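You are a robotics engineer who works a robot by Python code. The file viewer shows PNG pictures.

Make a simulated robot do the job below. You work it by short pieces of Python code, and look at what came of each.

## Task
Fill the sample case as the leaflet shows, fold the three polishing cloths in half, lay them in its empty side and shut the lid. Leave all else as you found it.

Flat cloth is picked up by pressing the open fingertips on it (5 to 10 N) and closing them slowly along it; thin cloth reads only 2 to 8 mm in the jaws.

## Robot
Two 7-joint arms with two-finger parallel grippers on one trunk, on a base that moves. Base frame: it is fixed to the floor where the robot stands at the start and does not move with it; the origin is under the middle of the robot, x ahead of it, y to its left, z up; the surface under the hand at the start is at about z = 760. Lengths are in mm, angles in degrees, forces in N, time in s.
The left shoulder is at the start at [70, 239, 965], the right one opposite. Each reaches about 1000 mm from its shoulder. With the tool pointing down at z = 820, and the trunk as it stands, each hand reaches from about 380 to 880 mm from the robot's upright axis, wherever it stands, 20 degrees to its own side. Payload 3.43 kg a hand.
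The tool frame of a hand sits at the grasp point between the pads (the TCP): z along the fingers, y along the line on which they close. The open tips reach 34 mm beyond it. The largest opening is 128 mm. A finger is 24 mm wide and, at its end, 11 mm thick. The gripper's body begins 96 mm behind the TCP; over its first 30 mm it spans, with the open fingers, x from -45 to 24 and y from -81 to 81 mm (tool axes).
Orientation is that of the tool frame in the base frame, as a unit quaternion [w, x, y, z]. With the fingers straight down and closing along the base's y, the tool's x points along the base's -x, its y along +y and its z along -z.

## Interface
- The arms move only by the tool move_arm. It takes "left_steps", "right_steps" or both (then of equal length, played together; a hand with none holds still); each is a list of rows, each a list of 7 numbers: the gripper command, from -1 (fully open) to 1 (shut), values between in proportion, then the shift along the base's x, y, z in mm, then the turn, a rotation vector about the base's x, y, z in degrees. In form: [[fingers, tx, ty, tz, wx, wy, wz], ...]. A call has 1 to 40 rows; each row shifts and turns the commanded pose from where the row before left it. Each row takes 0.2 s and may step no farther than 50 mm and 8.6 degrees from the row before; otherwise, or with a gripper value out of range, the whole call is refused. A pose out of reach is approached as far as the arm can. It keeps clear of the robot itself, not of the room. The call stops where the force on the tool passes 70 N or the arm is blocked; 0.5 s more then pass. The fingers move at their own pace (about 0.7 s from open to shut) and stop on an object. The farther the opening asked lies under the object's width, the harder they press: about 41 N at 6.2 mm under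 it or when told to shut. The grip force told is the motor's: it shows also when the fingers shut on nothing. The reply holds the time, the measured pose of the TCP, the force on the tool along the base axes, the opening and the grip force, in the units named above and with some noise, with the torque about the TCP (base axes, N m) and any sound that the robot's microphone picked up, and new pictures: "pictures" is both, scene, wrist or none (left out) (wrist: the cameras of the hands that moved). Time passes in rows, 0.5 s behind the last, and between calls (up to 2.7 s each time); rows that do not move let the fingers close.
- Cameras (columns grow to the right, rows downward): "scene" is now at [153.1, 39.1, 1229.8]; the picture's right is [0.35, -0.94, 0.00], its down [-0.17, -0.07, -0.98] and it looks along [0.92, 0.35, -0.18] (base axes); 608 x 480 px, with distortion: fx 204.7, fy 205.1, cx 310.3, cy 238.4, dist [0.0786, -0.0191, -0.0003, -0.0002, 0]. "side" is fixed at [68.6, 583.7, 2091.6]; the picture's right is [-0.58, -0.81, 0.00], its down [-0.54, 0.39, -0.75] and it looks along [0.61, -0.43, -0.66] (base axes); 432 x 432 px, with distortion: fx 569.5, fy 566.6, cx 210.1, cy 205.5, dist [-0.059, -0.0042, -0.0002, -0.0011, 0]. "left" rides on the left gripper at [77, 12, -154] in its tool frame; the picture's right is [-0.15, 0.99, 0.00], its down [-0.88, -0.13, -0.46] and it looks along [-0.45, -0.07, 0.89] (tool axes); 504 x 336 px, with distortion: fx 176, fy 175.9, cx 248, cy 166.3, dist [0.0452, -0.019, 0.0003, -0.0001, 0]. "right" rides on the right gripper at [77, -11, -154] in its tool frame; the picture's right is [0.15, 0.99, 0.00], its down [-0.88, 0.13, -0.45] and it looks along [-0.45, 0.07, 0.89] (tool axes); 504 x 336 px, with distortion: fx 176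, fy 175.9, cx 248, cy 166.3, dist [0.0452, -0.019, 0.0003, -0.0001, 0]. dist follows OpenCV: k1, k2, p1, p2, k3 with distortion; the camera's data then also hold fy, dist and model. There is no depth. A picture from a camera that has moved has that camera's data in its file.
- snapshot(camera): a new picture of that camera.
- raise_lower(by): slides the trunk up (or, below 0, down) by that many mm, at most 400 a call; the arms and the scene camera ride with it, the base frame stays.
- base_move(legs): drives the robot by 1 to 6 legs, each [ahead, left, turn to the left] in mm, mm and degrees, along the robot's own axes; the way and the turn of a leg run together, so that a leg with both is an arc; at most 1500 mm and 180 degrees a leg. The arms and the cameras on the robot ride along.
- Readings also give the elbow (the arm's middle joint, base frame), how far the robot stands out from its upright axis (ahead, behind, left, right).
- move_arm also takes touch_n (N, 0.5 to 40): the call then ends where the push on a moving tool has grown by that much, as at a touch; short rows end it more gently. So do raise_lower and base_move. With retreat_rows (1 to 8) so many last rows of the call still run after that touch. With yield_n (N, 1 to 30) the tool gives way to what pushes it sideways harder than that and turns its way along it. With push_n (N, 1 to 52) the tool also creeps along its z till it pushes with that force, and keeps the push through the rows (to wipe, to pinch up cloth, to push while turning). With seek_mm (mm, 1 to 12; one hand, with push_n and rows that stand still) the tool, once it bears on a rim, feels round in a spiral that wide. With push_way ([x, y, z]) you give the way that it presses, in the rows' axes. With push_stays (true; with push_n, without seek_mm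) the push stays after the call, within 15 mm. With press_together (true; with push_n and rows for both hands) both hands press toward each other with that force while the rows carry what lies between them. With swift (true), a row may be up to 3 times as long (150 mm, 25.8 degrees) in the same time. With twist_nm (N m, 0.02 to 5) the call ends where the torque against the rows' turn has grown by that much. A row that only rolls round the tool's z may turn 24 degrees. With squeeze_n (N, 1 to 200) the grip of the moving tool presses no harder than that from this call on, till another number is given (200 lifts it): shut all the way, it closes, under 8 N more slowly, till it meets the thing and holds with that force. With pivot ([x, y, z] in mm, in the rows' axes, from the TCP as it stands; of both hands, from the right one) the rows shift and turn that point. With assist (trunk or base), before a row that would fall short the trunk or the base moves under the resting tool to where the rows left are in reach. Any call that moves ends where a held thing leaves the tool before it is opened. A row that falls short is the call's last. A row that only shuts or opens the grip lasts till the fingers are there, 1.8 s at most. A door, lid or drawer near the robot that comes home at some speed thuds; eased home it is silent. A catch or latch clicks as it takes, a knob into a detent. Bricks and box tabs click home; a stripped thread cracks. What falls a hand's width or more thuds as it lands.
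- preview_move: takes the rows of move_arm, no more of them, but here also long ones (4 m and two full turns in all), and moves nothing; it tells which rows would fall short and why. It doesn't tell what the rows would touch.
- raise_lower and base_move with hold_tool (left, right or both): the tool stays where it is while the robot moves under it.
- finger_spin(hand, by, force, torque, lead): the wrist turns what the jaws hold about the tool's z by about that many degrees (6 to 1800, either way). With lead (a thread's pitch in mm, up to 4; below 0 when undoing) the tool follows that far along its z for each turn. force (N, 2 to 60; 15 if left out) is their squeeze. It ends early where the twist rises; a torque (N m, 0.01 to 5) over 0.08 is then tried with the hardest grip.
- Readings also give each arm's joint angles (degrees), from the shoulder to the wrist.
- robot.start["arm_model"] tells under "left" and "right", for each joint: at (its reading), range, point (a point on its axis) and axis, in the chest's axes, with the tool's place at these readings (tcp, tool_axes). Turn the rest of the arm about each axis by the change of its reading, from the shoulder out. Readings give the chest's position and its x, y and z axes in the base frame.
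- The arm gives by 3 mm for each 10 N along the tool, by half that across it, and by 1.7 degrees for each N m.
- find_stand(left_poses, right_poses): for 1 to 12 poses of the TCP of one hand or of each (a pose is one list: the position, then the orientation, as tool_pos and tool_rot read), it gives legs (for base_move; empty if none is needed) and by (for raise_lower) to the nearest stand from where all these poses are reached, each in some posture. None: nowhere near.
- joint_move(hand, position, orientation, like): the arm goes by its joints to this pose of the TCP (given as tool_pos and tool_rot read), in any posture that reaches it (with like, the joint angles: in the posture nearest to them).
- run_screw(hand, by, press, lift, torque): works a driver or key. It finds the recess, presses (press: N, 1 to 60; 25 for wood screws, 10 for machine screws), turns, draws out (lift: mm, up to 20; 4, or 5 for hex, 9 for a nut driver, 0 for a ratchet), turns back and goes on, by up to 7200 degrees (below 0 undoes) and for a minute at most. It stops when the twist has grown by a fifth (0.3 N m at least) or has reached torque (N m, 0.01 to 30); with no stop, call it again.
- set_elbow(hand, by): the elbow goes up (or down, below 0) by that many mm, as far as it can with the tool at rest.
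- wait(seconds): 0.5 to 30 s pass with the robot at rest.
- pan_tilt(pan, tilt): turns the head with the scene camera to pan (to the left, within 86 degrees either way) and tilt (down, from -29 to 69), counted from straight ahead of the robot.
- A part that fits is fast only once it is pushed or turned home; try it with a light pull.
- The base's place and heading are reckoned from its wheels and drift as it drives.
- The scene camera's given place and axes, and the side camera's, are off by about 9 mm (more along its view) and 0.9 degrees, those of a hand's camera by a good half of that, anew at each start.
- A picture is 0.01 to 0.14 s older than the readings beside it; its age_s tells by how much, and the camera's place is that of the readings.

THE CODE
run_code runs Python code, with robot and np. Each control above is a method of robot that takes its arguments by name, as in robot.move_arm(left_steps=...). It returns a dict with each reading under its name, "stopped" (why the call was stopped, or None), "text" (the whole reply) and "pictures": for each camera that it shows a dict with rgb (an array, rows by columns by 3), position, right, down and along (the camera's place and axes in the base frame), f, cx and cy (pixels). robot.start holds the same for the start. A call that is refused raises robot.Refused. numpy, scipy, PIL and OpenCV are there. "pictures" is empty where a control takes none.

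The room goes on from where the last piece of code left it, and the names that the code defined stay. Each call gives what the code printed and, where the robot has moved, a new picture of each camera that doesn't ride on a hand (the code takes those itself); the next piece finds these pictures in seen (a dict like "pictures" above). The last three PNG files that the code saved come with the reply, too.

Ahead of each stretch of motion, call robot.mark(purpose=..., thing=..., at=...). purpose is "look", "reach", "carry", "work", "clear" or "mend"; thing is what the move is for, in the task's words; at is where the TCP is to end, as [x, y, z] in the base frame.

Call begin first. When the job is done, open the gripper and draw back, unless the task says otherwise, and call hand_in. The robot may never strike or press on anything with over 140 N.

Request:
begin()

```text
The code runs in /workdir/runs/start0.
clock: 0.0
left_tool_pos: [549.5, 503.7, 1044.0]
left_tool_rot: [0.0, 0.0, 1.0, 0.0]
left_ft_force: [0.0, 0.0, 0.0]
left_moment: [0.0, 0.0, 0.0]
left_finger_gap: 127.9
left_finger_force: 0.1
left_joint angles: [-22.7, 132.9, 28.3, 80.5, 128.6, -94.8, 11.4]
left_elbow: [213.0, 543.0, 1234.0]
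right_tool_pos: [522.8, -7.5, 1116.2]
right_tool_rot: [0.0, 0.001, 1.0, -0.001]
right_ft_force: [0.0, 0.0, 0.0]
right_moment: [0.0, 0.0, 0.0]
right_finger_gap: 127.9
right_finger_force: 0.0
right_joint angles: [140.0, 11.6, -105.2, 78.4, -42.0, 97.5, -116.6]
right_elbow: [350.0, -295.0, 1286.0]
trunk travel left (down, up): [-445.0, 495.0]
robot x, y, heading: [-0.4, 0.8, -0.2]
stands out: [600.0, 300.0, 630.0, 370.0]
chest position: [3.4, 1.5, 964.9]
chest axes: [[1.0, -0.0001, -0.0035], [0.0001, 1.0, -0.0016], [0.0035, 0.0016, 1.0]]
head pan, tilt: [20.6, 10.4]
at 0 s; pictures: scene, side
```

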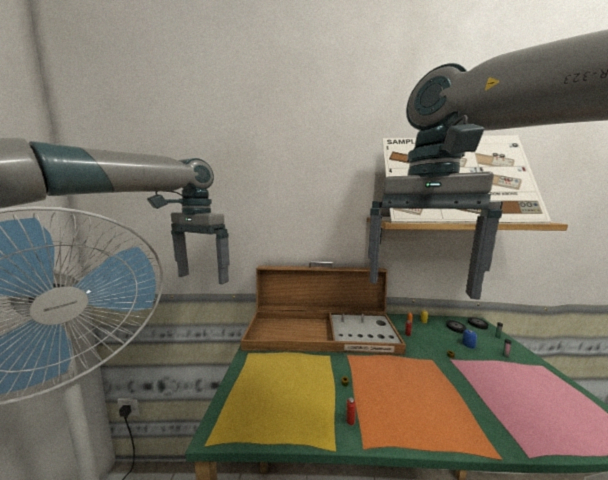

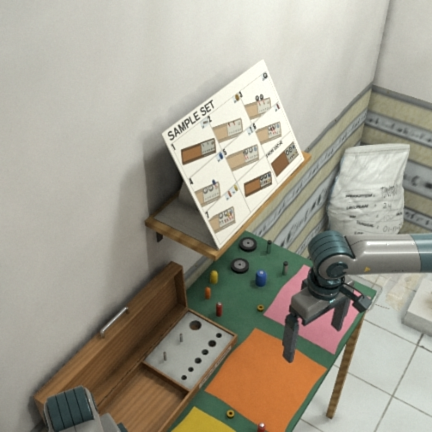

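```python
from PIL import Image
import cv2, json
print({k:(v if k not in('pictures',) else None) for k,v in robot.start.items() if k not in ('text',)})
for k,v in robot.start['pictures'].items():
    print(k,{a:b for a,b in v.items() if a!='rgb'})
def save(p,name,crop=None,s=1):
    im=p['rgb'] if isinstance(p,dict) else p
    if crop: im=im[crop[1]:crop[3],crop[0]:crop[2]]
    im=Image.fromarray(im)
    if s!=1: im=im.resize((int(im.width*s),int(im.height*s)),Image.LANCZOS)
    im.save(name)
r=robot.snapshot(camera='right'); print(r.keys()); pr=r['pictures']['right']; print({a:b for a,b in pr.items() if a!='rgb'})
r=robot.snapshot(camera='left'); pl=r['pictures']['left']
save(pr,'r.png',s=2); save(pl,'l.png',s=2)
save(robot.start['pictures']['side'],'s.png',(140,40,330,270),5)
```

```text
{'stopped': None, 'clock': 0.0, 'left_tool_pos': [549.5, 503.7, 1044.0], 'left_tool_rot': [0.0, 0.0, 1.0, 0.0], 'left_ft_force': [0.0, 0.0, 0.0], 'left_moment': [0.0, 0.0, 0.0], 'left_finger_gap': 127.9, 'left_finger_force': 0.1, 'left_joint angles': [-22.7, 132.9, 28.3, 80.5, 128.6, -94.8, 11.4], 'left_elbow': [213.0, 543.0, 1234.0], 'right_tool_pos': [522.8, -7.5, 1116.2], 'right_tool_rot': [0.0, 0.001, 1.0, -0.001], 'right_ft_force': [0.0, 0.0, 0.0], 'right_moment': [0.0, 0.0, 0.0], 'right_finger_gap': 127.9, 'right_finger_force': 0.0, 'right_joint angles': [140.0, 11.6, -105.2, 78.4, -42.0, 97.5, -116.6], 'right_elbow': [350.0, -295.0, 1286.0], 'trunk travel left (down, up)': [-445.0, 495.0], 'robot x, y, heading': [-0.4, 0.8, -0.2], 'stands out': [600.0, 300.0, 630.0, 370.0], 'chest position': [3.4, 1.5, 964.9], 'chest axes': [[1.0, -0.0001, -0.0035], [0.0001, 1.0, -0.0016], [0.0035, 0.0016, 1.0]], 'head pan, tilt': [20.6, 10.4], 'pictures': None, 'arm_model': {'left': {'at': [-22.65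, 132.87, 28.35, 80.47, 128.55, -94.82, 11.4], 'range': [[-66.0, 170.0], [-23.0, 147.0], [-147.0, 147.0], [2.0, 144.0], [-164.0, 164.0], [-115.0, 115.0], [-172.0, 172.0]], 'point': [[66.6, 161.7, 0.9], [66.6, 237.9, 1.0], [100.0, 332.0, 81.9], [208.8, 540.9, 270.3], [317.2, 545.0, 300.3], [540.7, 499.8, 320.8], [541.0, 499.9, 265.8]], 'axis': [[0.0, -1.0, -0.0016], [0.9242, 0.0006, -0.3819], [-0.2598, -0.7319, -0.6299], [0.1924, 0.6, -0.7765], [-0.9762, 0.1973, -0.0895], [-0.1978, -0.9802, -0.0038], [-0.0062, -0.0026, 1.0]], 'slides': [False, False, False, False, False, False, False], 'tcp': [542.1, 500.4, 84.8], 'tool_axes': [[-1.0, 0.0001, -0.0062], [0.0001, 1.0, 0.0026], [0.0062, 0.0026, -1.0]]}, 'right': {'at': [139.99, 11.57, -105.2, 78.4, -41.96, 97.51, -116.62], 'range': [[-66.0, 170.0], [-23.0, 147.0], [-147.0, 147.0], [2.0, 144.0], [-164.0, 164.0], [-115.0, 115.0], [-172.0, 172.0]], 'point': [[66.6, -164.8, 0.3], [66.6, -241.0, 0.2], [147.3, -266.9, 96.9], [346.0, -296.6, 321.9], [411.8, -213.8, 360.5], [513.6, -11.1, 391.2], [513.9, -11.1, 336.2]], 'axis': [[0.0, -1.0, -0.0016], [0.7682, 0.001, -0.6402], [0.6272, -0.2018, 0.7523], [-0.7077, 0.2558, 0.6586], [0.4448, 0.8856, 0.134], [-0.8933, 0.4494, -0.0052], [0.0062, 0.0007, -1.0]], 'slides': [False, False, False, False, False, False, False], 'tcp': [515.0, -11.0, 155.2], 'tool_axes': [[-1.0, 0.0015, -0.0062], [0.0014, 1.0, 0.0007], [0.0062, 0.0007, -1.0]]}}}
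scene {'position': array([ 153.1,   39.1, 1229.8]), 'right': array([ 3.524e-01, -9.359e-01,  3.000e-04]), 'down': array([-0.1721, -0.0651, -0.9829]), 'along': array([ 0.9199,  0.3463, -0.184 ]), 'f': 204.7, 'cx': 310.3, 'cy': 238.4, 'fy': 205.1, 'dist': array([ 0.0786, -0.0191, -0.0003, -0.0002,  0.    ]), 'model': 'radial', 'age_s': 0.024}
right {'position': array([ 446. ,  -19.4, 1270.2]), 'right': array([-0.1449,  0.9894, -0.0012]), 'down': array([0.8812, 0.1296, 0.4546]), 'along': array([ 0.45  ,  0.0648, -0.8906]), 'f': 176.0, 'cx': 248.0, 'cy': 166.3, 'fy': 175.9, 'dist': array([ 0.0452, -0.019 ,  0.0003, -0.0001,  0.    ]), 'model': 'radial', 'age_s': 0.039}
left {'position': array([ 472.5,  515.7, 1197.5]), 'right': array([1.466e-01, 9.892e-01, 3.000e-04]), 'down': array([ 0.8809, -0.1307,  0.455 ]), 'along': array([ 0.4502, -0.0664, -0.8904]), 'f': 176.0, 'cx': 248.0, 'cy': 166.3, 'fy': 175.9, 'dist': array([ 0.0452, -0.019 ,  0.0003, -0.0001,  0.    ]), 'model': 'radial', 'age_s': 0.033}
side {'position': array([  68.6,  583.7, 2091.6]), 'right': array([-0.5798, -0.8148,  0.    ]), 'down': array([-0.5412,  0.3851, -0.7475]), 'along': array([ 0.6091, -0.4334, -0.6642]), 'f': 569.5, 'cx': 210.1, 'cy': 205.5, 'fy': 566.6, 'dist': array([-0.059 , -0.0042, -0.0002, -0.0011,  0.    ]), 'model': 'radial', 'age_s': 0.046}
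dict_keys(['stopped', 'text', 'taken', 'pictures'])
{'position': array([ 446. ,  -19.4, 1270.2]), 'right': array([-0.1449,  0.9894, -0.0012]), 'down': array([0.8812, 0.1296, 0.4546]), 'along': array([ 0.45  ,  0.0648, -0.8906]), 'f': 176.0, 'cx': 248.0, 'cy': 166.3, 'fy': 175.9, 'dist': array([ 0.0452, -0.019 ,  0.0003, -0.0001,  0.    ]), 'model': 'radial', 'age_s': 0.039}
at 0 s; pictures: r.png, l.png, s.png
```

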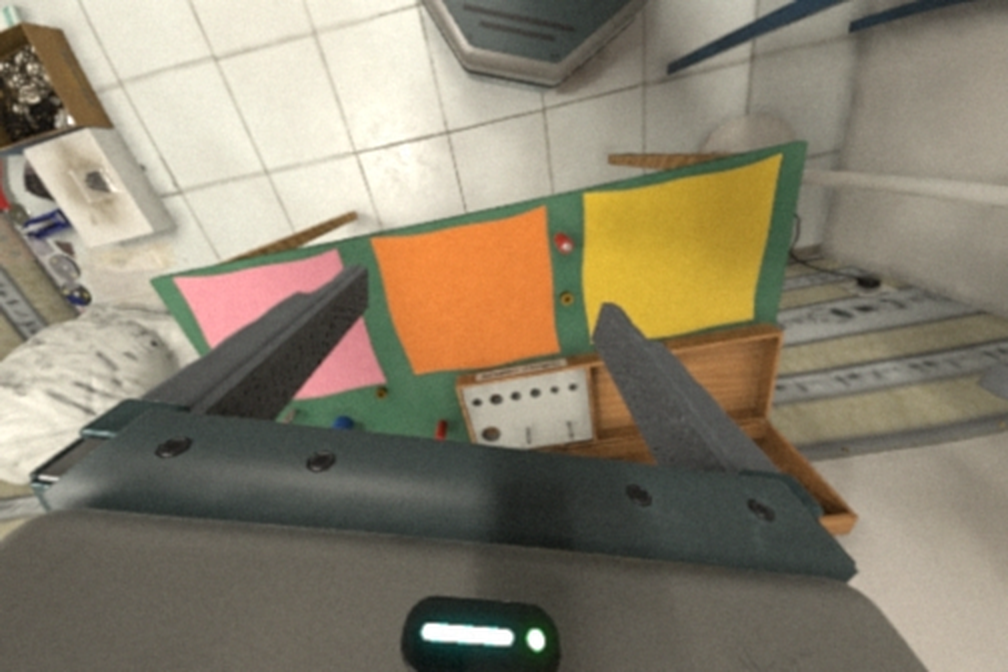

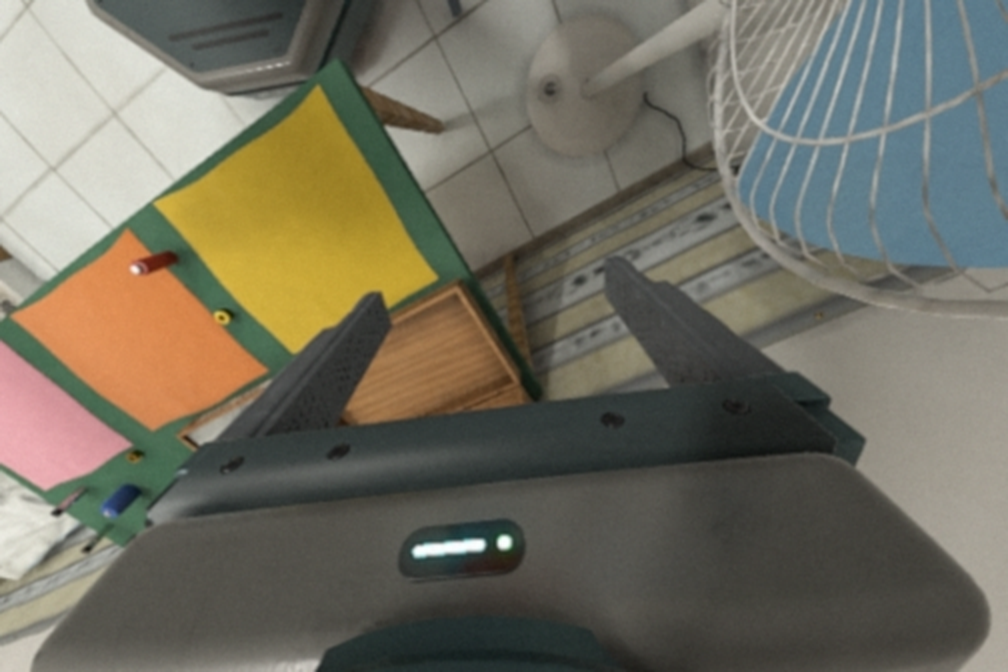

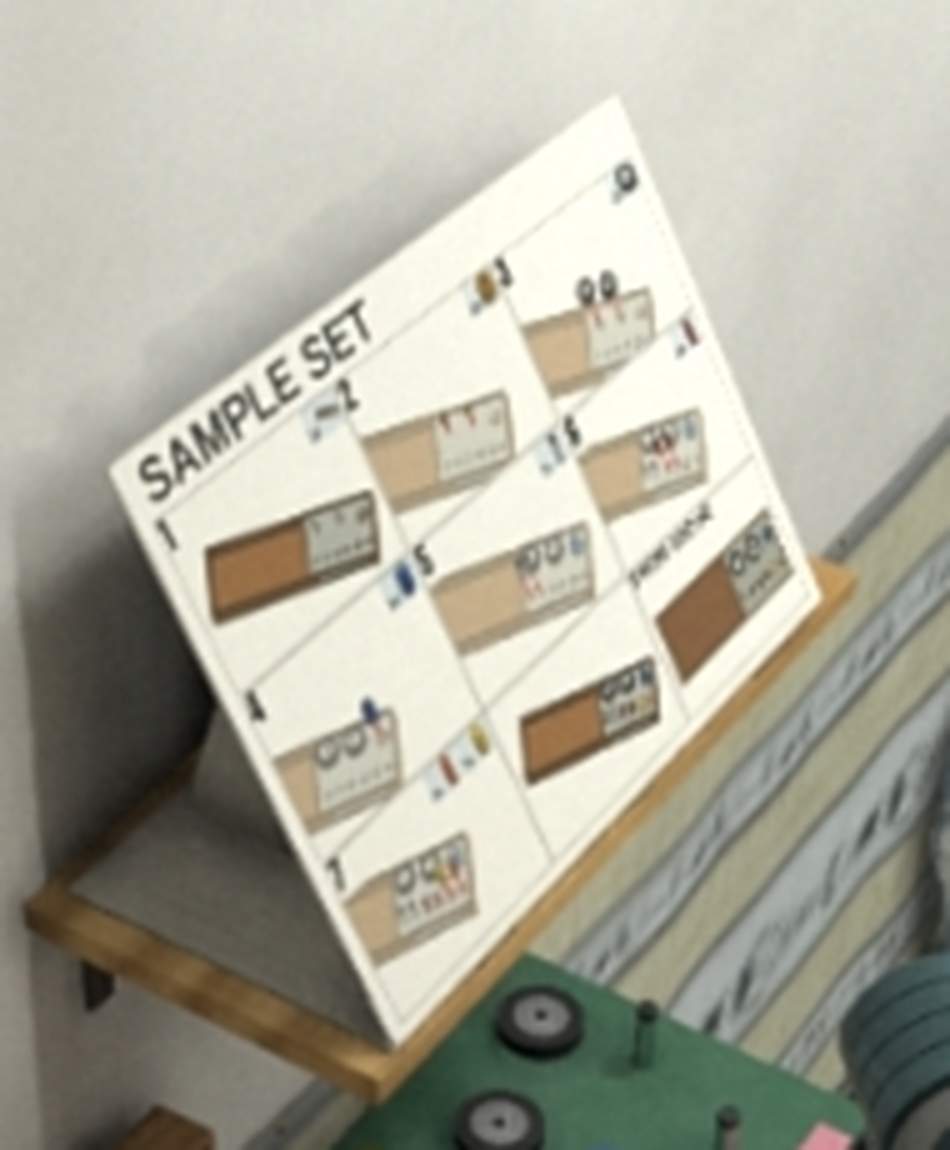

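```python
from scipy.spatial.transform import Rotation as Rot
def K(p): return np.array([[p['f'],0,p['cx']],[0,p.get('fy',p['f']),p['cy']],[0,0,1.]])
def RM(p): 
    M=np.array([p['right'],p['down'],p['along']],float); u,s,v=np.linalg.svd(M); return u@v
def ray(p,uv):
    uv=np.array(uv,float).reshape(-1,1,2)
    n=cv2.undistortPointsIter(uv,K(p),np.array(p['dist'],float),None,None,(cv2.TERM_CRITERIA_COUNT|cv2.TERM_CRITERIA_EPS,100,1e-9)).reshape(-1,2)
    d=np.c_[n,np.ones(len(n))]@RM(p); return d/np.linalg.norm(d,axis=1)[:,None]
def onz(p,uv,z):
    d=ray(p,uv); o=np.array(p['position'],float); t=(z-o[2])/d[:,2]; return np.squeeze(o+d*t[:,None])
def proj(p,X):
    X=np.array(X,float).reshape(-1,3); c=(X-np.array(p['position']))@RM(p).T
    uv,_=cv2.projectPoints(c,np.zeros(3),np.zeros(3),K(p),np.array(p['dist'],float)); return np.squeeze(uv)
def tri(obs):
    A=np.zeros((3,3));b=np.zeros(3)
    for p,uv in obs:
        d=ray(p,uv)[0];M=np.eye(3)-np.outer(d,d);A+=M;b+=M@np.array(p['position'])
    X=np.linalg.solve(A,b); return X.round(1),[np.round(proj(p,X)-np.array(uv),1).tolist() for p,uv in obs]
def snap(cam,n=6):
    ps=[robot.snapshot(camera=cam)['pictures'][cam] for i in range(n)]
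    p=dict(ps[-1]); p['rgb']=np.mean([q['rgb'].astype(float) for q in ps],0).round().astype(np.uint8); return p
def gsave(p,name,crop,s,step=10):
    im=p['rgb'][crop[1]:crop[3],crop[0]:crop[2]]
    im=cv2.resize(im,None,fx=s,fy=s,interpolation=cv2.INTER_CUBIC).copy()
    for u in range((crop[0]//step+1)*step,crop[2],step):
        x=int((u-crop[0]+.5)*s); cv2.line(im,(x,0),(x,8),(255,0,255),1); 
        if u%(2*step)==0: cv2.putText(im,str(u),(x-12,20),0,.4,(255,0,255),1)
    for v in range((crop[1]//step+1)*step,crop[3],step):
        y=int((v-crop[1]+.5)*s); cv2.line(im,(0,y),(8,y),(255,0,255),1)
        if v%(2*step)==0: cv2.putText(im,str(v),(10,y+4),0,.4,(255,0,255),1)
    Image.fromarray(im).save(name)
S0=snap('scene',10);D0=snap('side',10);R0=snap('right',10);L0=snap('left',10)
gsave(S0,'a.png',(230,240,540,440),4)
gsave(D0,'b.png',(130,220,340,432),5)
gsave(S0,'c.png',(370,120,570,240),6)
```

```text
at 0 s; pictures: a.png, b.png, c.png
```

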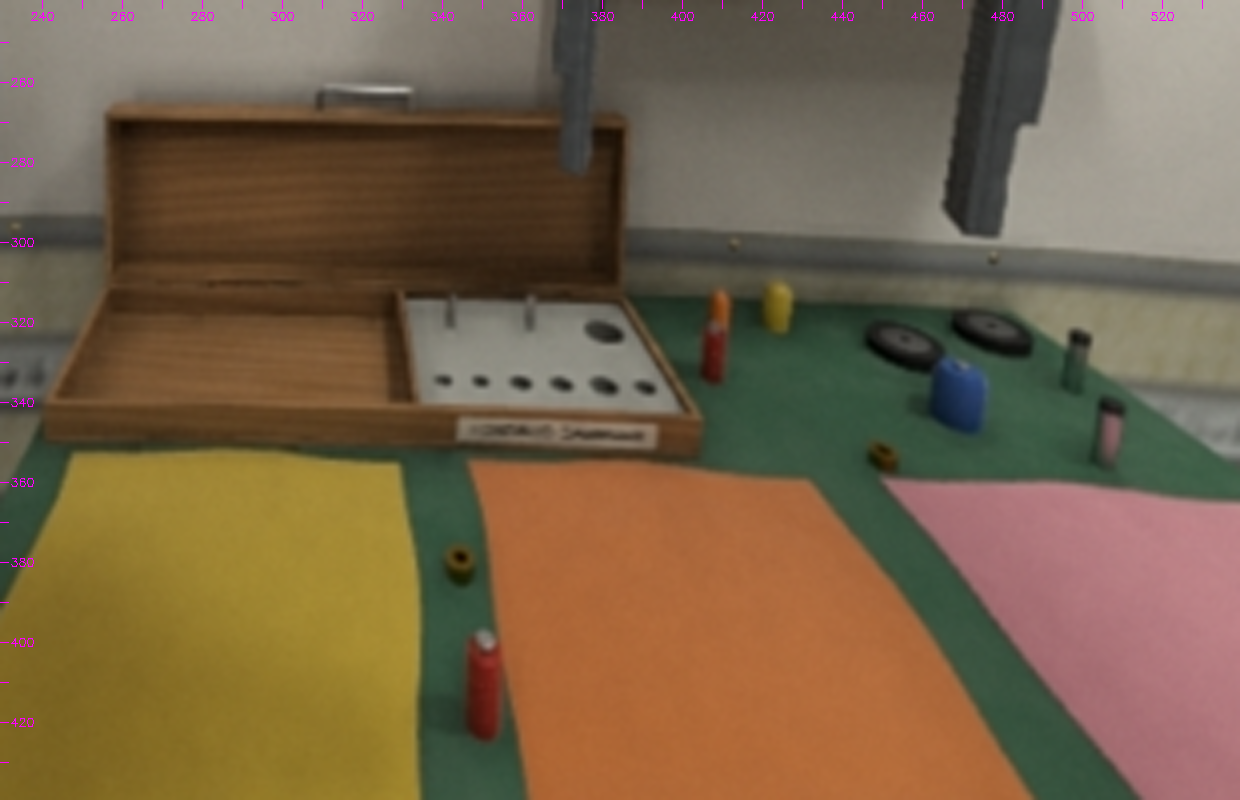

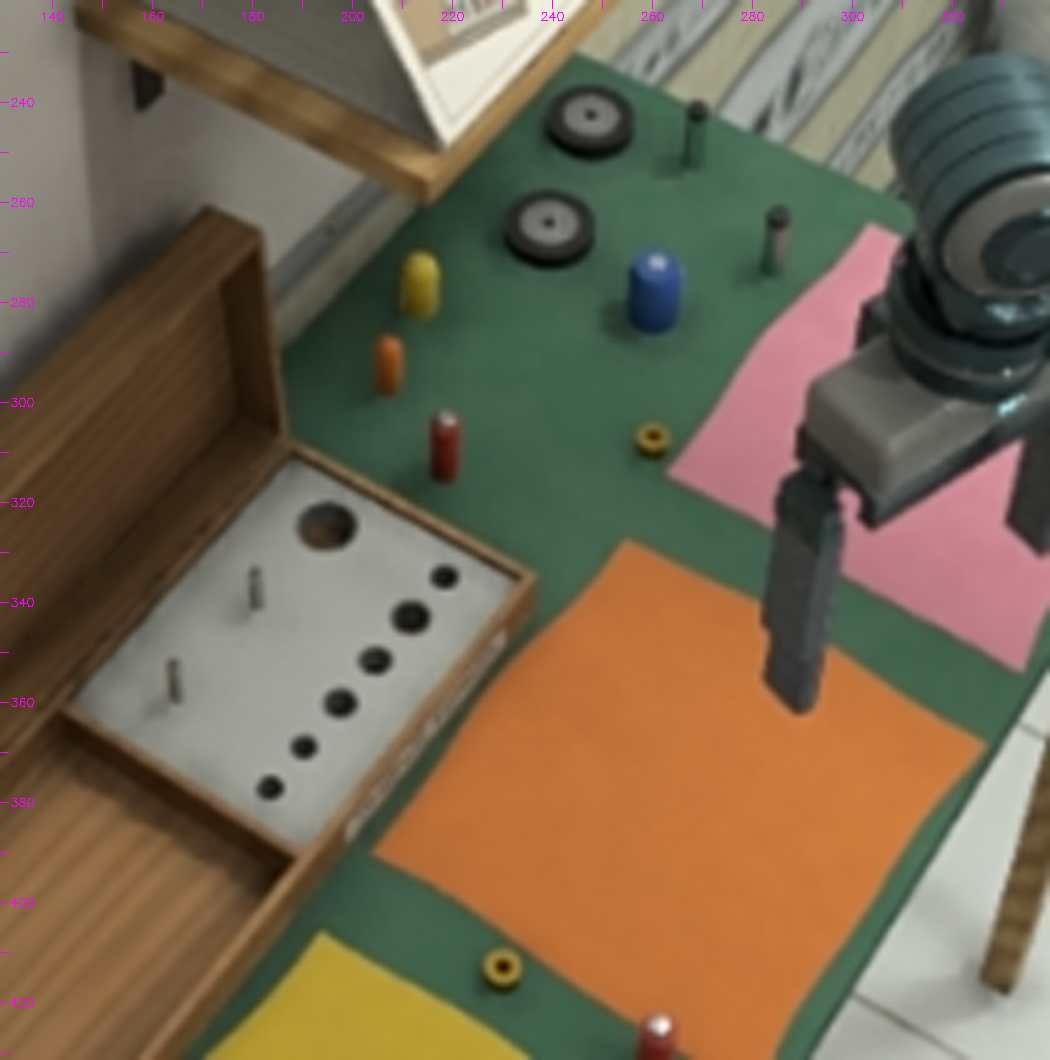

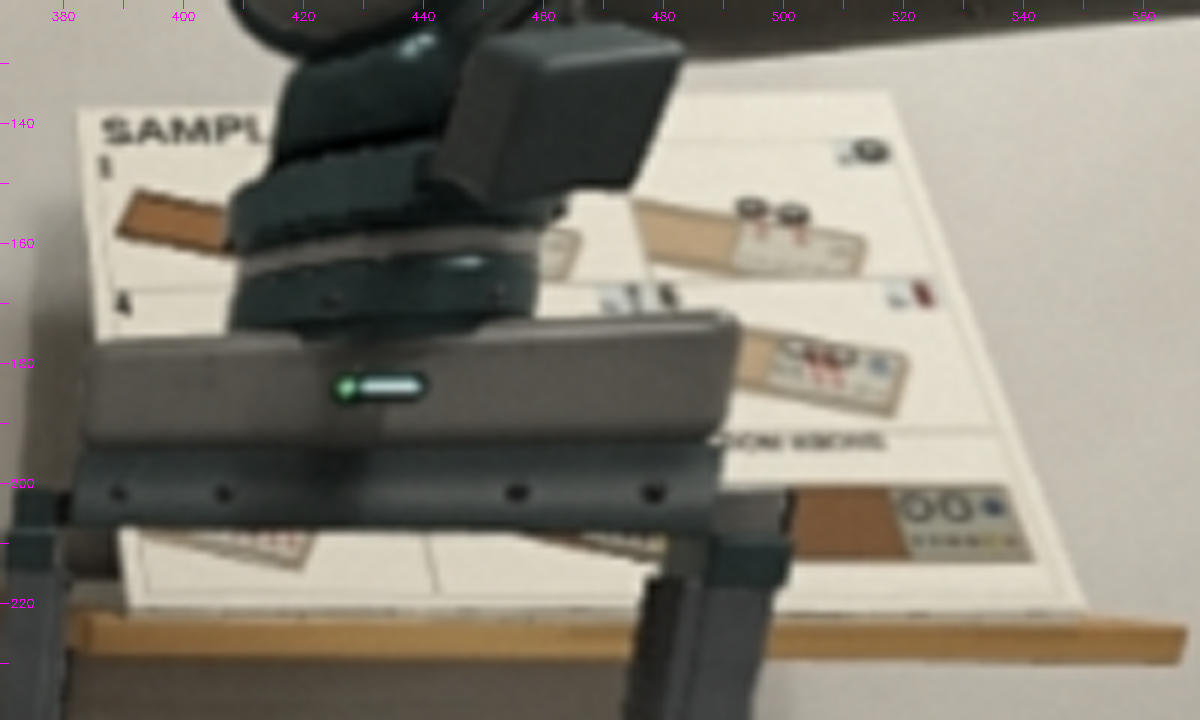

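```python
def a(x,y): return (230+x/4-.5,240+y/4-.5)
def b(x,y): return (130+x/5-.5,220+y/5-.5)
def c(x,y): return (370+x/6-.5,120+y/6-.5)
def s(x,y): return (140+x/5-.5,40+y/5-.5)
pairs={'spA':(a(459,558),b(502,967)),'spB':(a(882,452),b(652,436)),'redA_top':(a(485,638),b(660,1025)),'redB_top':(a(715,326),b(447,418)),
'blue_top':(a(962,365),b(657,262)),'w1':(a(905,342),b(549,223)),'w2':(a(992,327),b(591,115)),'vG':(a(1080,334),b(697,108)),'vP':(a(1112,403),b(778,213)),
'yel':(a(779,286),b(421,260)),'ora':(a(720,293),b(389,341)),'h1':(a(443,381),b(270,788)),'h2':(a(481,382),b(304,747)),'h3':(a(520,383),b(341,703)),'h4':(a(561,384),b(376,660)),'h5':(a(604,386),b(411,617)),'h6':(a(645,387),b(444,577)),'hD':(a(604,332),b(327,526)),
'pin1':(a(451,297),b(173,661)),'pin2':(a(531,298),b(254,570)),'o_fl':(a(469,461),b(372,852)),'o_fr':(a(811,480),b(627,540)),'p_fl':(a(880,478),b(667,473)),'y_fr':(a(401,464),b(322,932)),
'case_nr':(a(701,418),b(537,575)),'lid_tr':(a(627,122),b(262,233)),'leaf_tl':(c(78,107),s(108,467)),'leaf_tr':(c(892,92),s(617,95)),'leaf_br':(c(1090,610),s(822,598)),'leaf_bl':(c(129,612),s(398,1043)),'shelf_r':(c(1188,627),s(858,580))}
T={}
for k,(u,v) in pairs.items():
    X,e=tri([(S0,u),(D0,v)]);T[k]=X;print(k,X,e)
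src=np.float32([s(108,467),s(617,95),s(822,598),s(398,1043)]);dst=np.float32([[0,0],[1400,0],[1400,1000],[0,1000]])
D1=snap('side',30)
Image.fromarray(cv2.warpPerspective(D1['rgb'],cv2.getPerspectiveTransform(src,dst),(1400,1000),flags=cv2.INTER_LANCZOS4)).save('a.png')
```

```text
spA [621.4 127.4 768. ] [[-2.2, 1.8], [0.6, -2.9]]
spB [ 836.7 -147.9  768.5] [[-2.7, 0.8], [1.6, -2.1]]
redA_top [536.9  97.9 808.2] [[-2.6, 2.4], [0.5, -3.1]]
redB_top [891.1 -38.2 810.9] [[-2.3, 1.0], [1.6, -2.4]]
blue_top [ 913.9 -213.3  808.8] [[-3.2, 0.7], [2.1, -2.1]]
w1 [1004.4 -202.2  770.3] [[-2.6, 0.7], [1.9, -2.1]]
w2 [1062.7 -282.3  771.7] [[-2.8, 0.6], [2.0, -1.9]]
vG [ 997.2 -314.9  812.6] [[-3.5, 0.5], [2.3, -1.9]]
vP [ 899.2 -297.   811.4] [[-3.7, 0.5], [2.2, -1.8]]
yel [1003.3 -101.4  802.5] [[-2.3, 0.8], [1.8, -2.2]]
ora [960.9 -47.6 805.5] [[-2.3, 1.0], [1.8, -2.5]]
h1 [764.7 170.  785.4] [[-1.9, 1.3], [0.9, -2.9]]
h2 [775.3 141.1 784.9] [[-2.1, 1.4], [1.1, -3.0]]
h3 [785.1 110.7 786. ] [[-2.0, 1.3], [1.1, -2.8]]
h4 [796.3  79.6 786.1] [[-2.1, 1.3], [1.2, -2.8]]
h5 [808.4  47.3 785.1] [[-2.2, 1.2], [1.4, -2.8]]
h6 [818.9  16.8 785.7] [[-2.4, 1.2], [1.5, -2.8]]
hD [884.6  50.2 786.4] [[-2.2, 1.1], [1.5, -2.8]]
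pin1 [840.6 179.5 816.4] [[-1.7, 1.1], [1.0, -2.6]]
pin2 [864.2 112.1 817. ] [[-1.9, 1.1], [1.3, -2.7]]
o_fl [716.7 139.3 758.9] [[-2.2, 1.6], [0.9, -3.1]]
o_fr [792.2 -94.4 761.2] [[-3.1, 1.1], [1.8, -2.7]]
p_fl [ 814.4 -141.7  762.1] [[-2.9, 0.9], [1.7, -2.3]]
y_fr [694.4 186.6 759.2] [[-2.1, 1.7], [0.7, -3.2]]
case_nr [784.8 -21.5 794.2] [[-2.5, 1.2], [1.5, -2.6]]
lid_tr [952.2  41.1 964.1] [[-2.2, 1.0], [2.0, -2.7]]
leaf_tl [ 930.3   86.3 1423.8] [[-3.0, 2.2], [3.7, -3.3]]
leaf_tr [1070. -305. 1418.] [[-4.4, 2.2], [3.5, -1.8]]
leaf_br [ 927.6 -350.6 1163.5] [[-5.1, 1.3], [3.0, -1.5]]
leaf_bl [ 792.    37.7 1163.9] [[-2.5, 1.3], [2.2, -2.4]]
shelf_r [ 934.6 -385.6 1156.4] [[-5.5, 1.3], [3.1, -1.5]]
at 0 s; pictures: a.png
```

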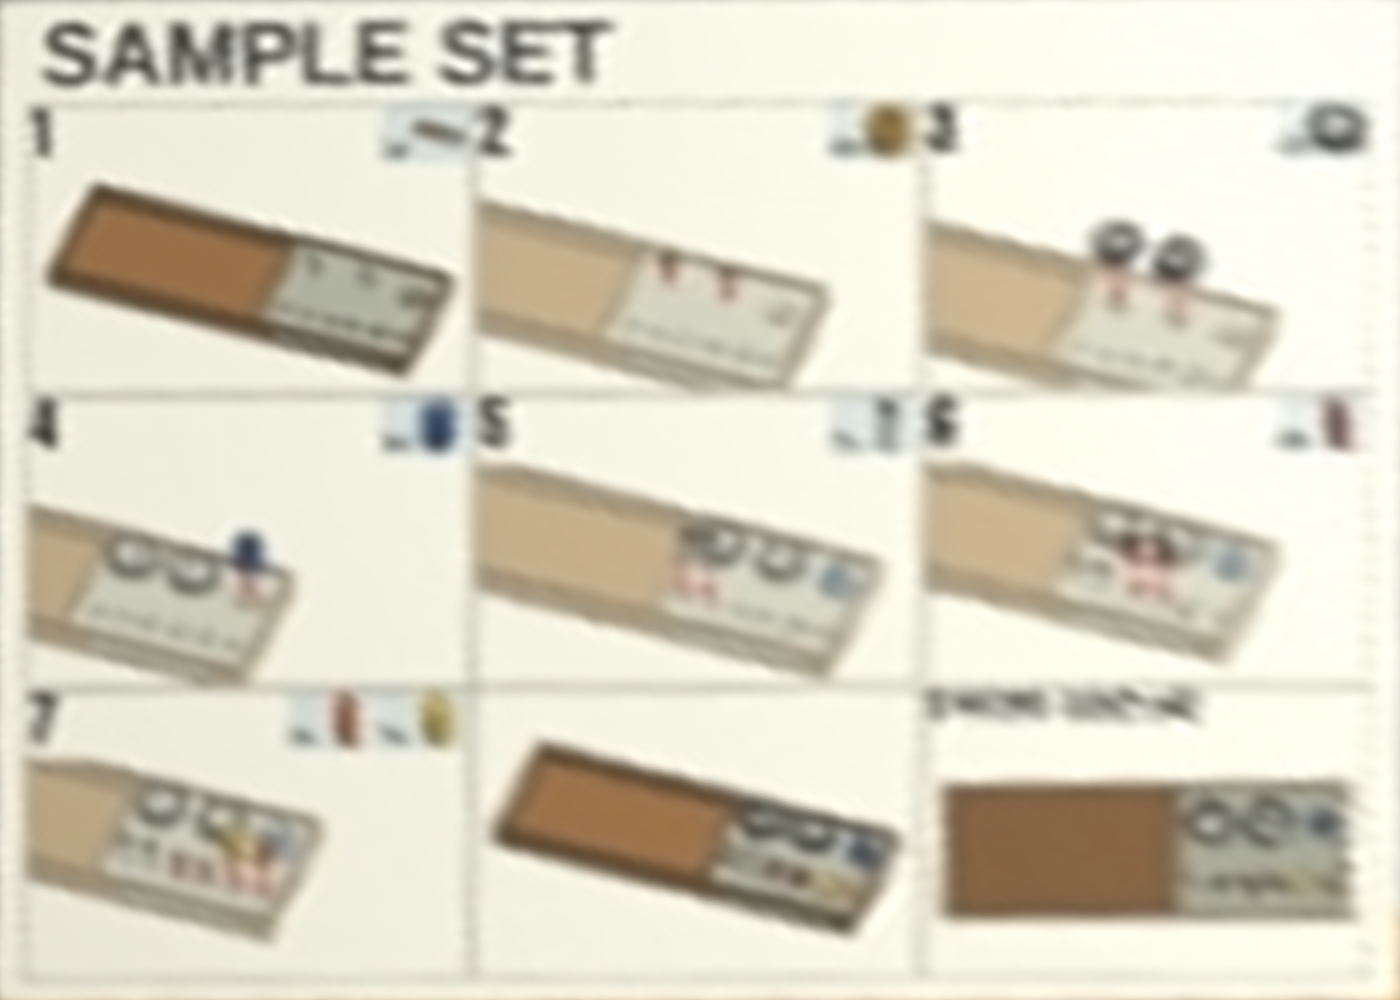

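```python
gsave(S0,'a.png',(180,330,608,480),3,step=20)
gsave(R0,'b.png',(60,0,440,280),3,step=20)
gsave(D0,'c.png',(0,200,220,432),4,step=10)
def tf(X,ang=19.5):
    X=np.array(X,float); cA,sA=np.cos(np.radians(ang)),np.sin(np.radians(ang))
    return np.stack([X[...,0]*cA+X[...,1]*sA,-X[...,0]*sA+X[...,1]*cA,X[...,2]],-1).round(1)
for k,v in T.items(): print(k,tf(v))
print('fan', tri([(S0,(161,290)),(L0,(368,115))]), tri([(S0,(150,245)),(L0,(357,60))]))
print('fan base', onz(L0,(292,43),20), onz(R0,(376,75),20))
print('robot base', onz(R0,[(232,35),(278,43),(213,3),(322,3)],250))
```

```text
spA [628.3 -87.3 768. ]
spB [ 739.3 -418.7  768.5]
redA_top [538.8 -86.9 808.2]
redB_top [ 827.2 -333.5  810.9]
blue_top [ 790.3 -506.1  808.8]
w1 [ 879.3 -525.9  770.3]
w2 [ 907.5 -620.8  771.7]
vG [ 834.9 -629.7  812.6]
vP [ 748.5 -580.1  811.4]
yel [ 911.9 -430.5  802.5]
ora [ 889.9 -365.6  805.5]
h1 [777.6 -95.  785.4]
h2 [ 777.9 -125.8  784.9]
h3 [ 777.  -157.7  786. ]
h4 [ 777.2 -190.8  786.1]
h5 [ 777.8 -225.3  785.1]
h6 [ 777.5 -257.5  785.7]
hD [ 850.6 -248.   786.4]
pin1 [ 852.3 -111.4  816.4]
pin2 [ 852.1 -182.8  817. ]
o_fl [ 722.1 -107.9  758.9]
o_fr [ 715.2 -353.4  761.2]
p_fl [ 720.4 -405.4  762.1]
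y_fr [716.9 -55.9 759.2]
case_nr [ 732.6 -282.2  794.2]
lid_tr [ 911.3 -279.1  964.1]
leaf_tl [ 905.7 -229.2 1423.8]
leaf_tr [ 906.8 -644.7 1418. ]
leaf_br [ 757.4 -640.1 1163.5]
leaf_bl [ 759.2 -228.8 1163.9]
shelf_r [ 752.3 -675.5 1156.4]
fan (array([542.2, 656.1, 967.3]), [[-1.7, 0.2], [-2.5, 2.7]]) (array([ 473. ,  555. , 1123.9]), [[0.5, 0.1], [2.0, -2.4]])
fan base [354.78516794 776.37577992  20.        ] [334.2377848  763.18073049  20.        ]
robot base [[ 293.45408215 -118.13674773  250.        ]
 [ 292.23288234  100.32480251  250.        ]
 [ 194.77693148 -211.04563719  250.        ]
 [ 126.97422449  257.18106365  250.        ]]
at 0 s; pictures: a.png, b.png, c.png
```

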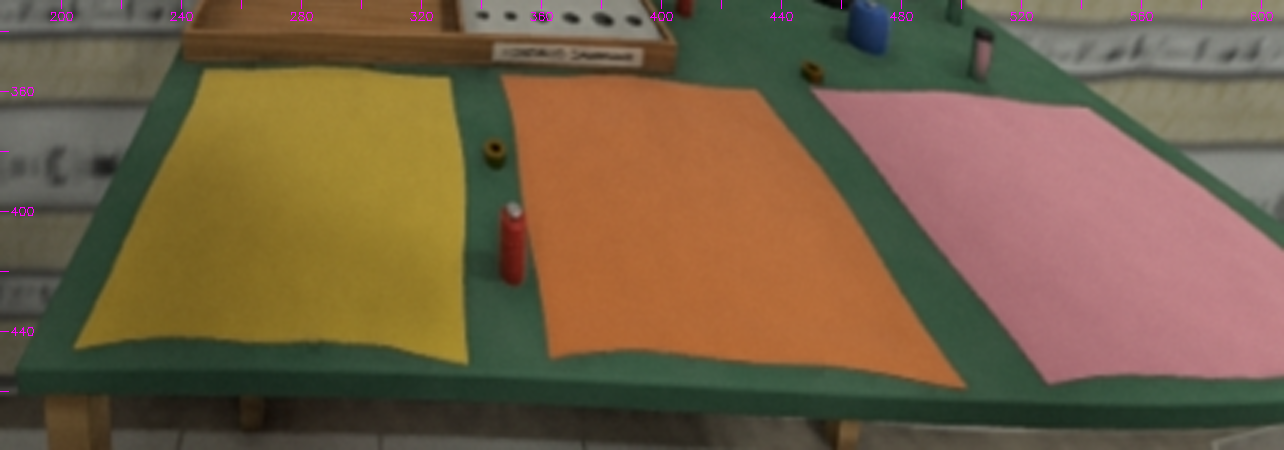

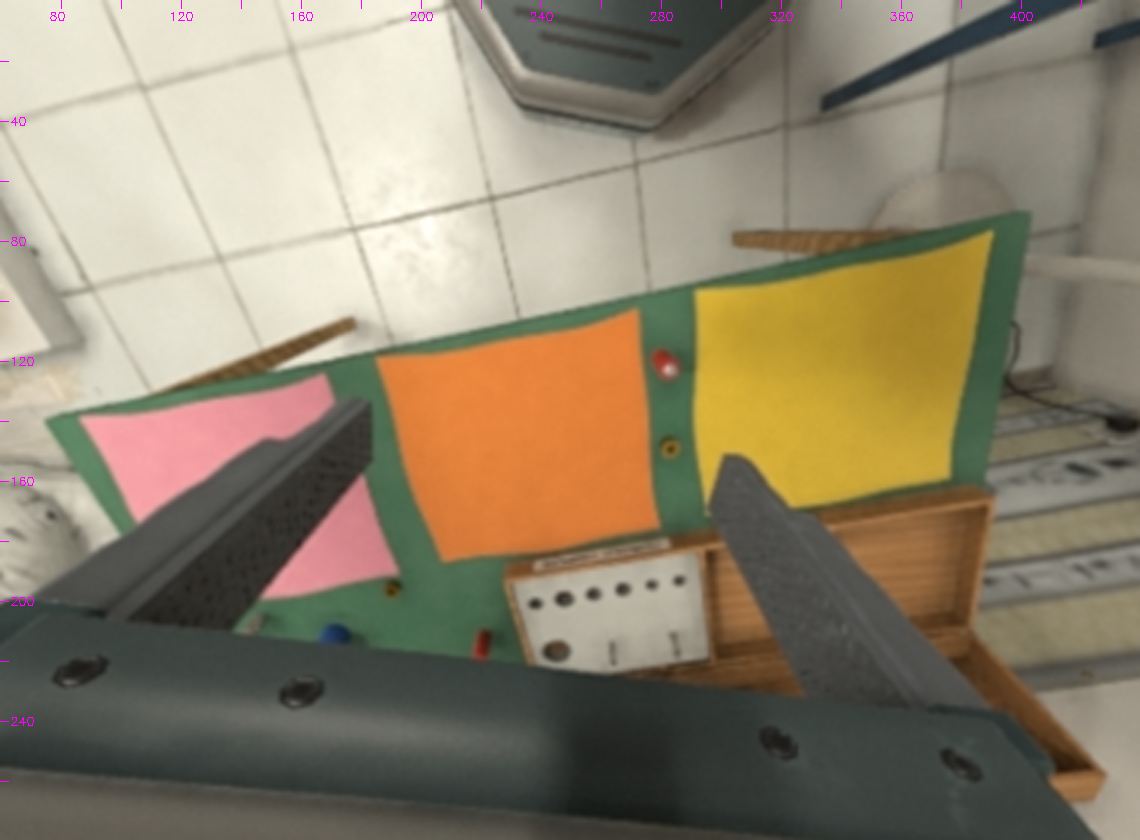

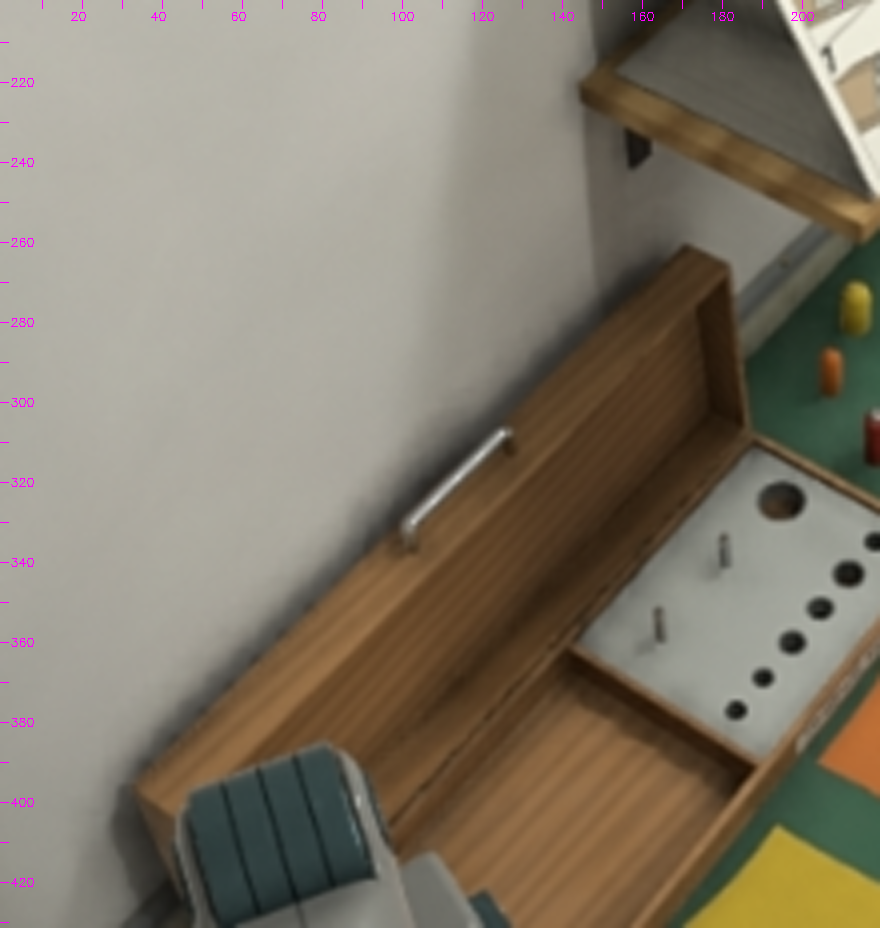

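```python
def rb(x,y): return (60+x/3-.5,y/3-.5)
for k,uv in dict(tab_nl=rb(1030,211),tab_nr=rb(46,417),y_nl=rb(993,230),y_nr=rb(695,291),y_fl=rb(951,479),y_fr=rb(705,515),o_nl=rb(639,309),o_nr=rb(376,357),o_fl=rb(660,527),o_fr=rb(443,561),p_nl=rb(326,374),p_nr=rb(79,417),p_fl=rb(399,573)).items():
    print(k,tf(onz(R0,uv,760)))
for k,uv in dict(c_nl=rb(995,490),c_nr=rb(504,569),c_fl=rb(974,628),div_n=rb(708,545),div_f=rb(714,660)).items():
    print(k,tf(onz(R0,uv,793)))
print('legs',tf(onz(R0,[rb(736,240),rb(354,324)],0)), 'blue',tf(onz(R0,[rb(822,104)],0)))
def d_(x,y): return (x/4-.5,200+y/4-.5)
for k,(u,v) in dict(h_l=(a(321,92),d_(407,527)),h_r=(a(409,94),d_(508,433)),shelf_l=(c(75,615),b(428,183))).items():
    X,e=tri([(S0,u),(D0,v)]);print(k,tf(X),e)
print(tf(onz(D0,d_(582,85),1157)),tf(onz(D0,b(428,183),1157)))
AM=robot.start['arm_model']
def fk(hand,q,r):
    m=AM[hand];pts=[np.array(p,float) for p in m['point']]+[np.array(m['tcp'],float)];ax=[np.array(x,float) for x in m['axis']];TA=np.array(m['tool_axes']).T
    for i in range(7):
        Rr=Rot.from_rotvec(ax[i]/np.linalg.norm(ax[i])*np.radians(q[i]-m['at'][i])).as_matrix()
        for j in range(i+1,8): pts[j]=pts[i]+Rr@(pts[j]-pts[i])
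        for j in range(i+1,7): ax[j]=Rr@ax[j]
        TA=Rr@TA
    C=np.array(r['chest axes']).T;o=np.array(r['chest position'])
    return np.array([o+C@p for p in pts]),C@TA
print(fk('right',robot.start['right_joint angles'],robot.start)[0].round())
print(robot.preview_move(right_steps=[[0,200,0,-300,0,0,0]]))
```

```text
tab_nl [478.9 212.4 760. ]
tab_nr [ 480.5 -700.6  760. ]
y_nl [487.6 184.9 760. ]
y_nr [485.  -63.6 760. ]
y_fl [722.3 181.3 760. ]
y_fr [716.5 -71.6 760. ]
o_nl [ 490.1 -114.6  760. ]
o_nr [ 485.1 -364.6  760. ]
o_fl [ 722.2 -121.6  760. ]
o_fr [ 718.9 -371.5  760. ]
p_nl [ 491.5 -417.   760. ]
p_nr [ 486.6 -669.4  760. ]
p_fl [ 724.9 -426.2  760. ]
c_nl [723.  201.7 793. ]
c_nr [ 722.  -296.6  793. ]
c_fl [900.5 206.4 793. ]
div_n [733.8 -77.5 793. ]
div_f [896.1 -82.9 793. ]
legs [[ 507.2  183.9    0. ]
 [ 511.5 -681.1    0. ]] blue [306.  354.5   0. ]
h_l [932.3  10.7 983.6] [[-1.9, 1.2], [1.5, -3.5]]
h_r [929.  -76.1 983.7] [[-1.8, 1.1], [1.5, -3.0]]
shelf_l [ 752.7 -202.4 1163.6] [[-2.2, 1.2], [1.9, -2.3]]
[ 959.8 -198.5 1157. ] [ 755.8 -199.3 1157. ]
[[  70. -163.  965.]
 [  70. -240.  965.]
 [ 151. -265. 1062.]
 [ 350. -295. 1286.]
 [ 416. -212. 1324.]
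 [ 518.   -9. 1354.]
 [ 519.   -9. 1299.]
 [ 519.  -10. 1118.]]
{'stopped': None, 'text': 'every row is in reach', 'every row is in reach': '', 'pictures': {}}
at 0 s; pictures: scene, side
```

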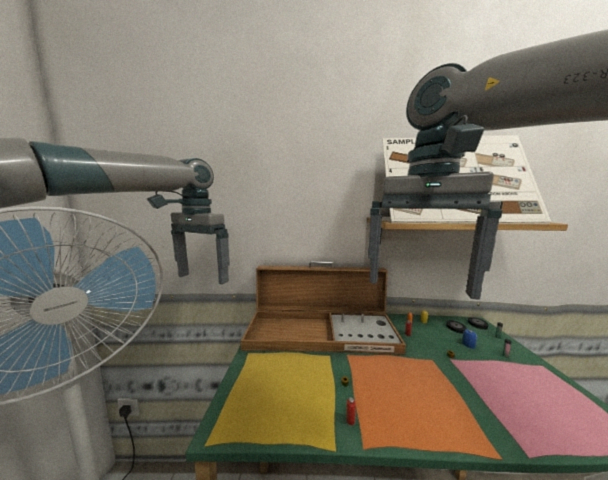

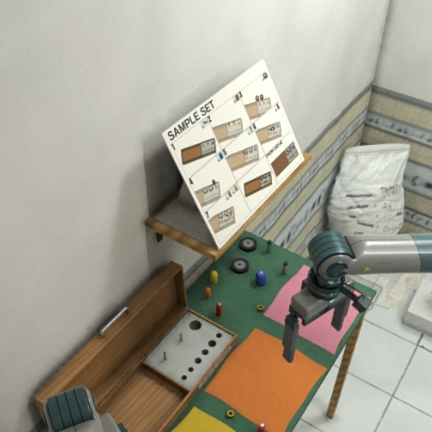

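```python
ANG=19.5
def W(X):
    X=np.array(X,float); cA,sA=np.cos(np.radians(ANG)),np.sin(np.radians(ANG))
    return np.stack([X[...,0]*cA-X[...,1]*sA,X[...,0]*sA+X[...,1]*cA,X[...,2]],-1)
robot.mark(purpose='reach',thing='sample parts on the table',at=W([673,-237,1116]).round().tolist())
r=robot.base_move(legs=[[188,-203,19.7]])
print(r['text'])
last=r
```

```text
clock: 2.6
left_tool_pos: [565.7, 491.2, 1044.2]
left_tool_rot: [-0.001, -0.17, 0.985, -0.001]
left_ft_force: [0.0, -0.3, -0.6]
left_moment: [0.05, -0.02, 0.02]
left_finger_gap: 127.9
left_finger_force: 0.1
left_joint angles: [-22.7, 132.9, 28.4, 80.4, 128.6, -94.9, 11.4]
left_elbow: [236.0, 415.0, 1234.0]
right_tool_pos: [711.7, 1.2, 1116.4]
right_tool_rot: [-0.001, -0.169, 0.986, -0.002]
right_ft_force: [-0.3, -0.1, 0.0]
right_moment: [0.02, -0.05, 0.01]
right_finger_gap: 127.9
right_finger_force: 0.1
right_joint angles: [140.0, 11.5, -105.2, 78.3, -41.9, 97.6, -116.6]
right_elbow: [646.0, -327.0, 1286.0]
trunk travel left (down, up): [-445.0, 495.0]
robot x, y, heading: [219.1, -166.0, 19.4]
stands out: [600.0, 300.0, 630.0, 370.0]
chest position: [219.8, -165.1, 965.0]
chest axes: [[0.9419, 0.3358, -0.0033], [-0.3358, 0.9419, -0.0018], [0.0025, 0.0028, 1.0]]
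head pan, tilt: [20.6, 10.4]
at 3 s; pictures: scene, side
```

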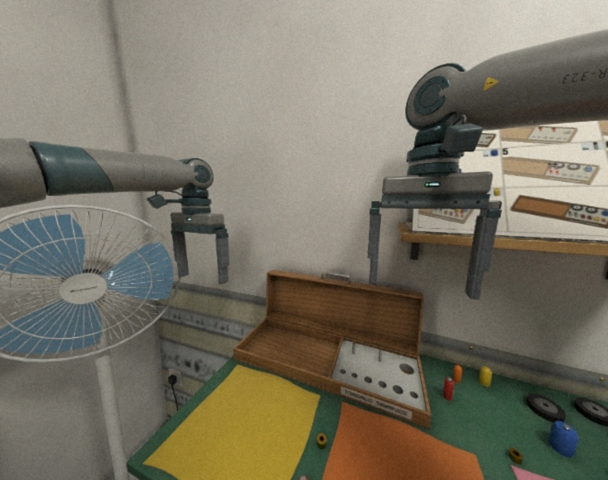

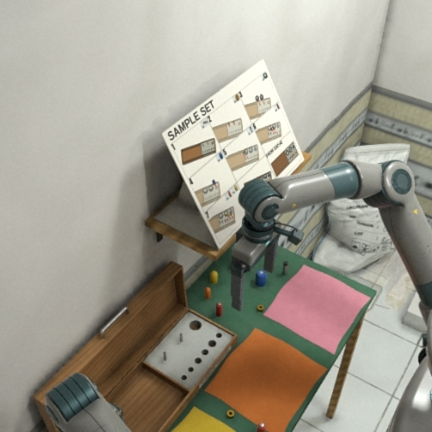

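```python
S1=snap('scene',20);R1=snap('right',12);L1=snap('left',12)
gsave(R1,'a.png',(60,20,440,240),3.5,step=20)
gsave(S1,'b.png',(440,100,608,260),7)
gsave(S1,'c.png',(300,320,608,480),4)
```

```text
at 3 s; pictures: a.png, b.png, c.png
```

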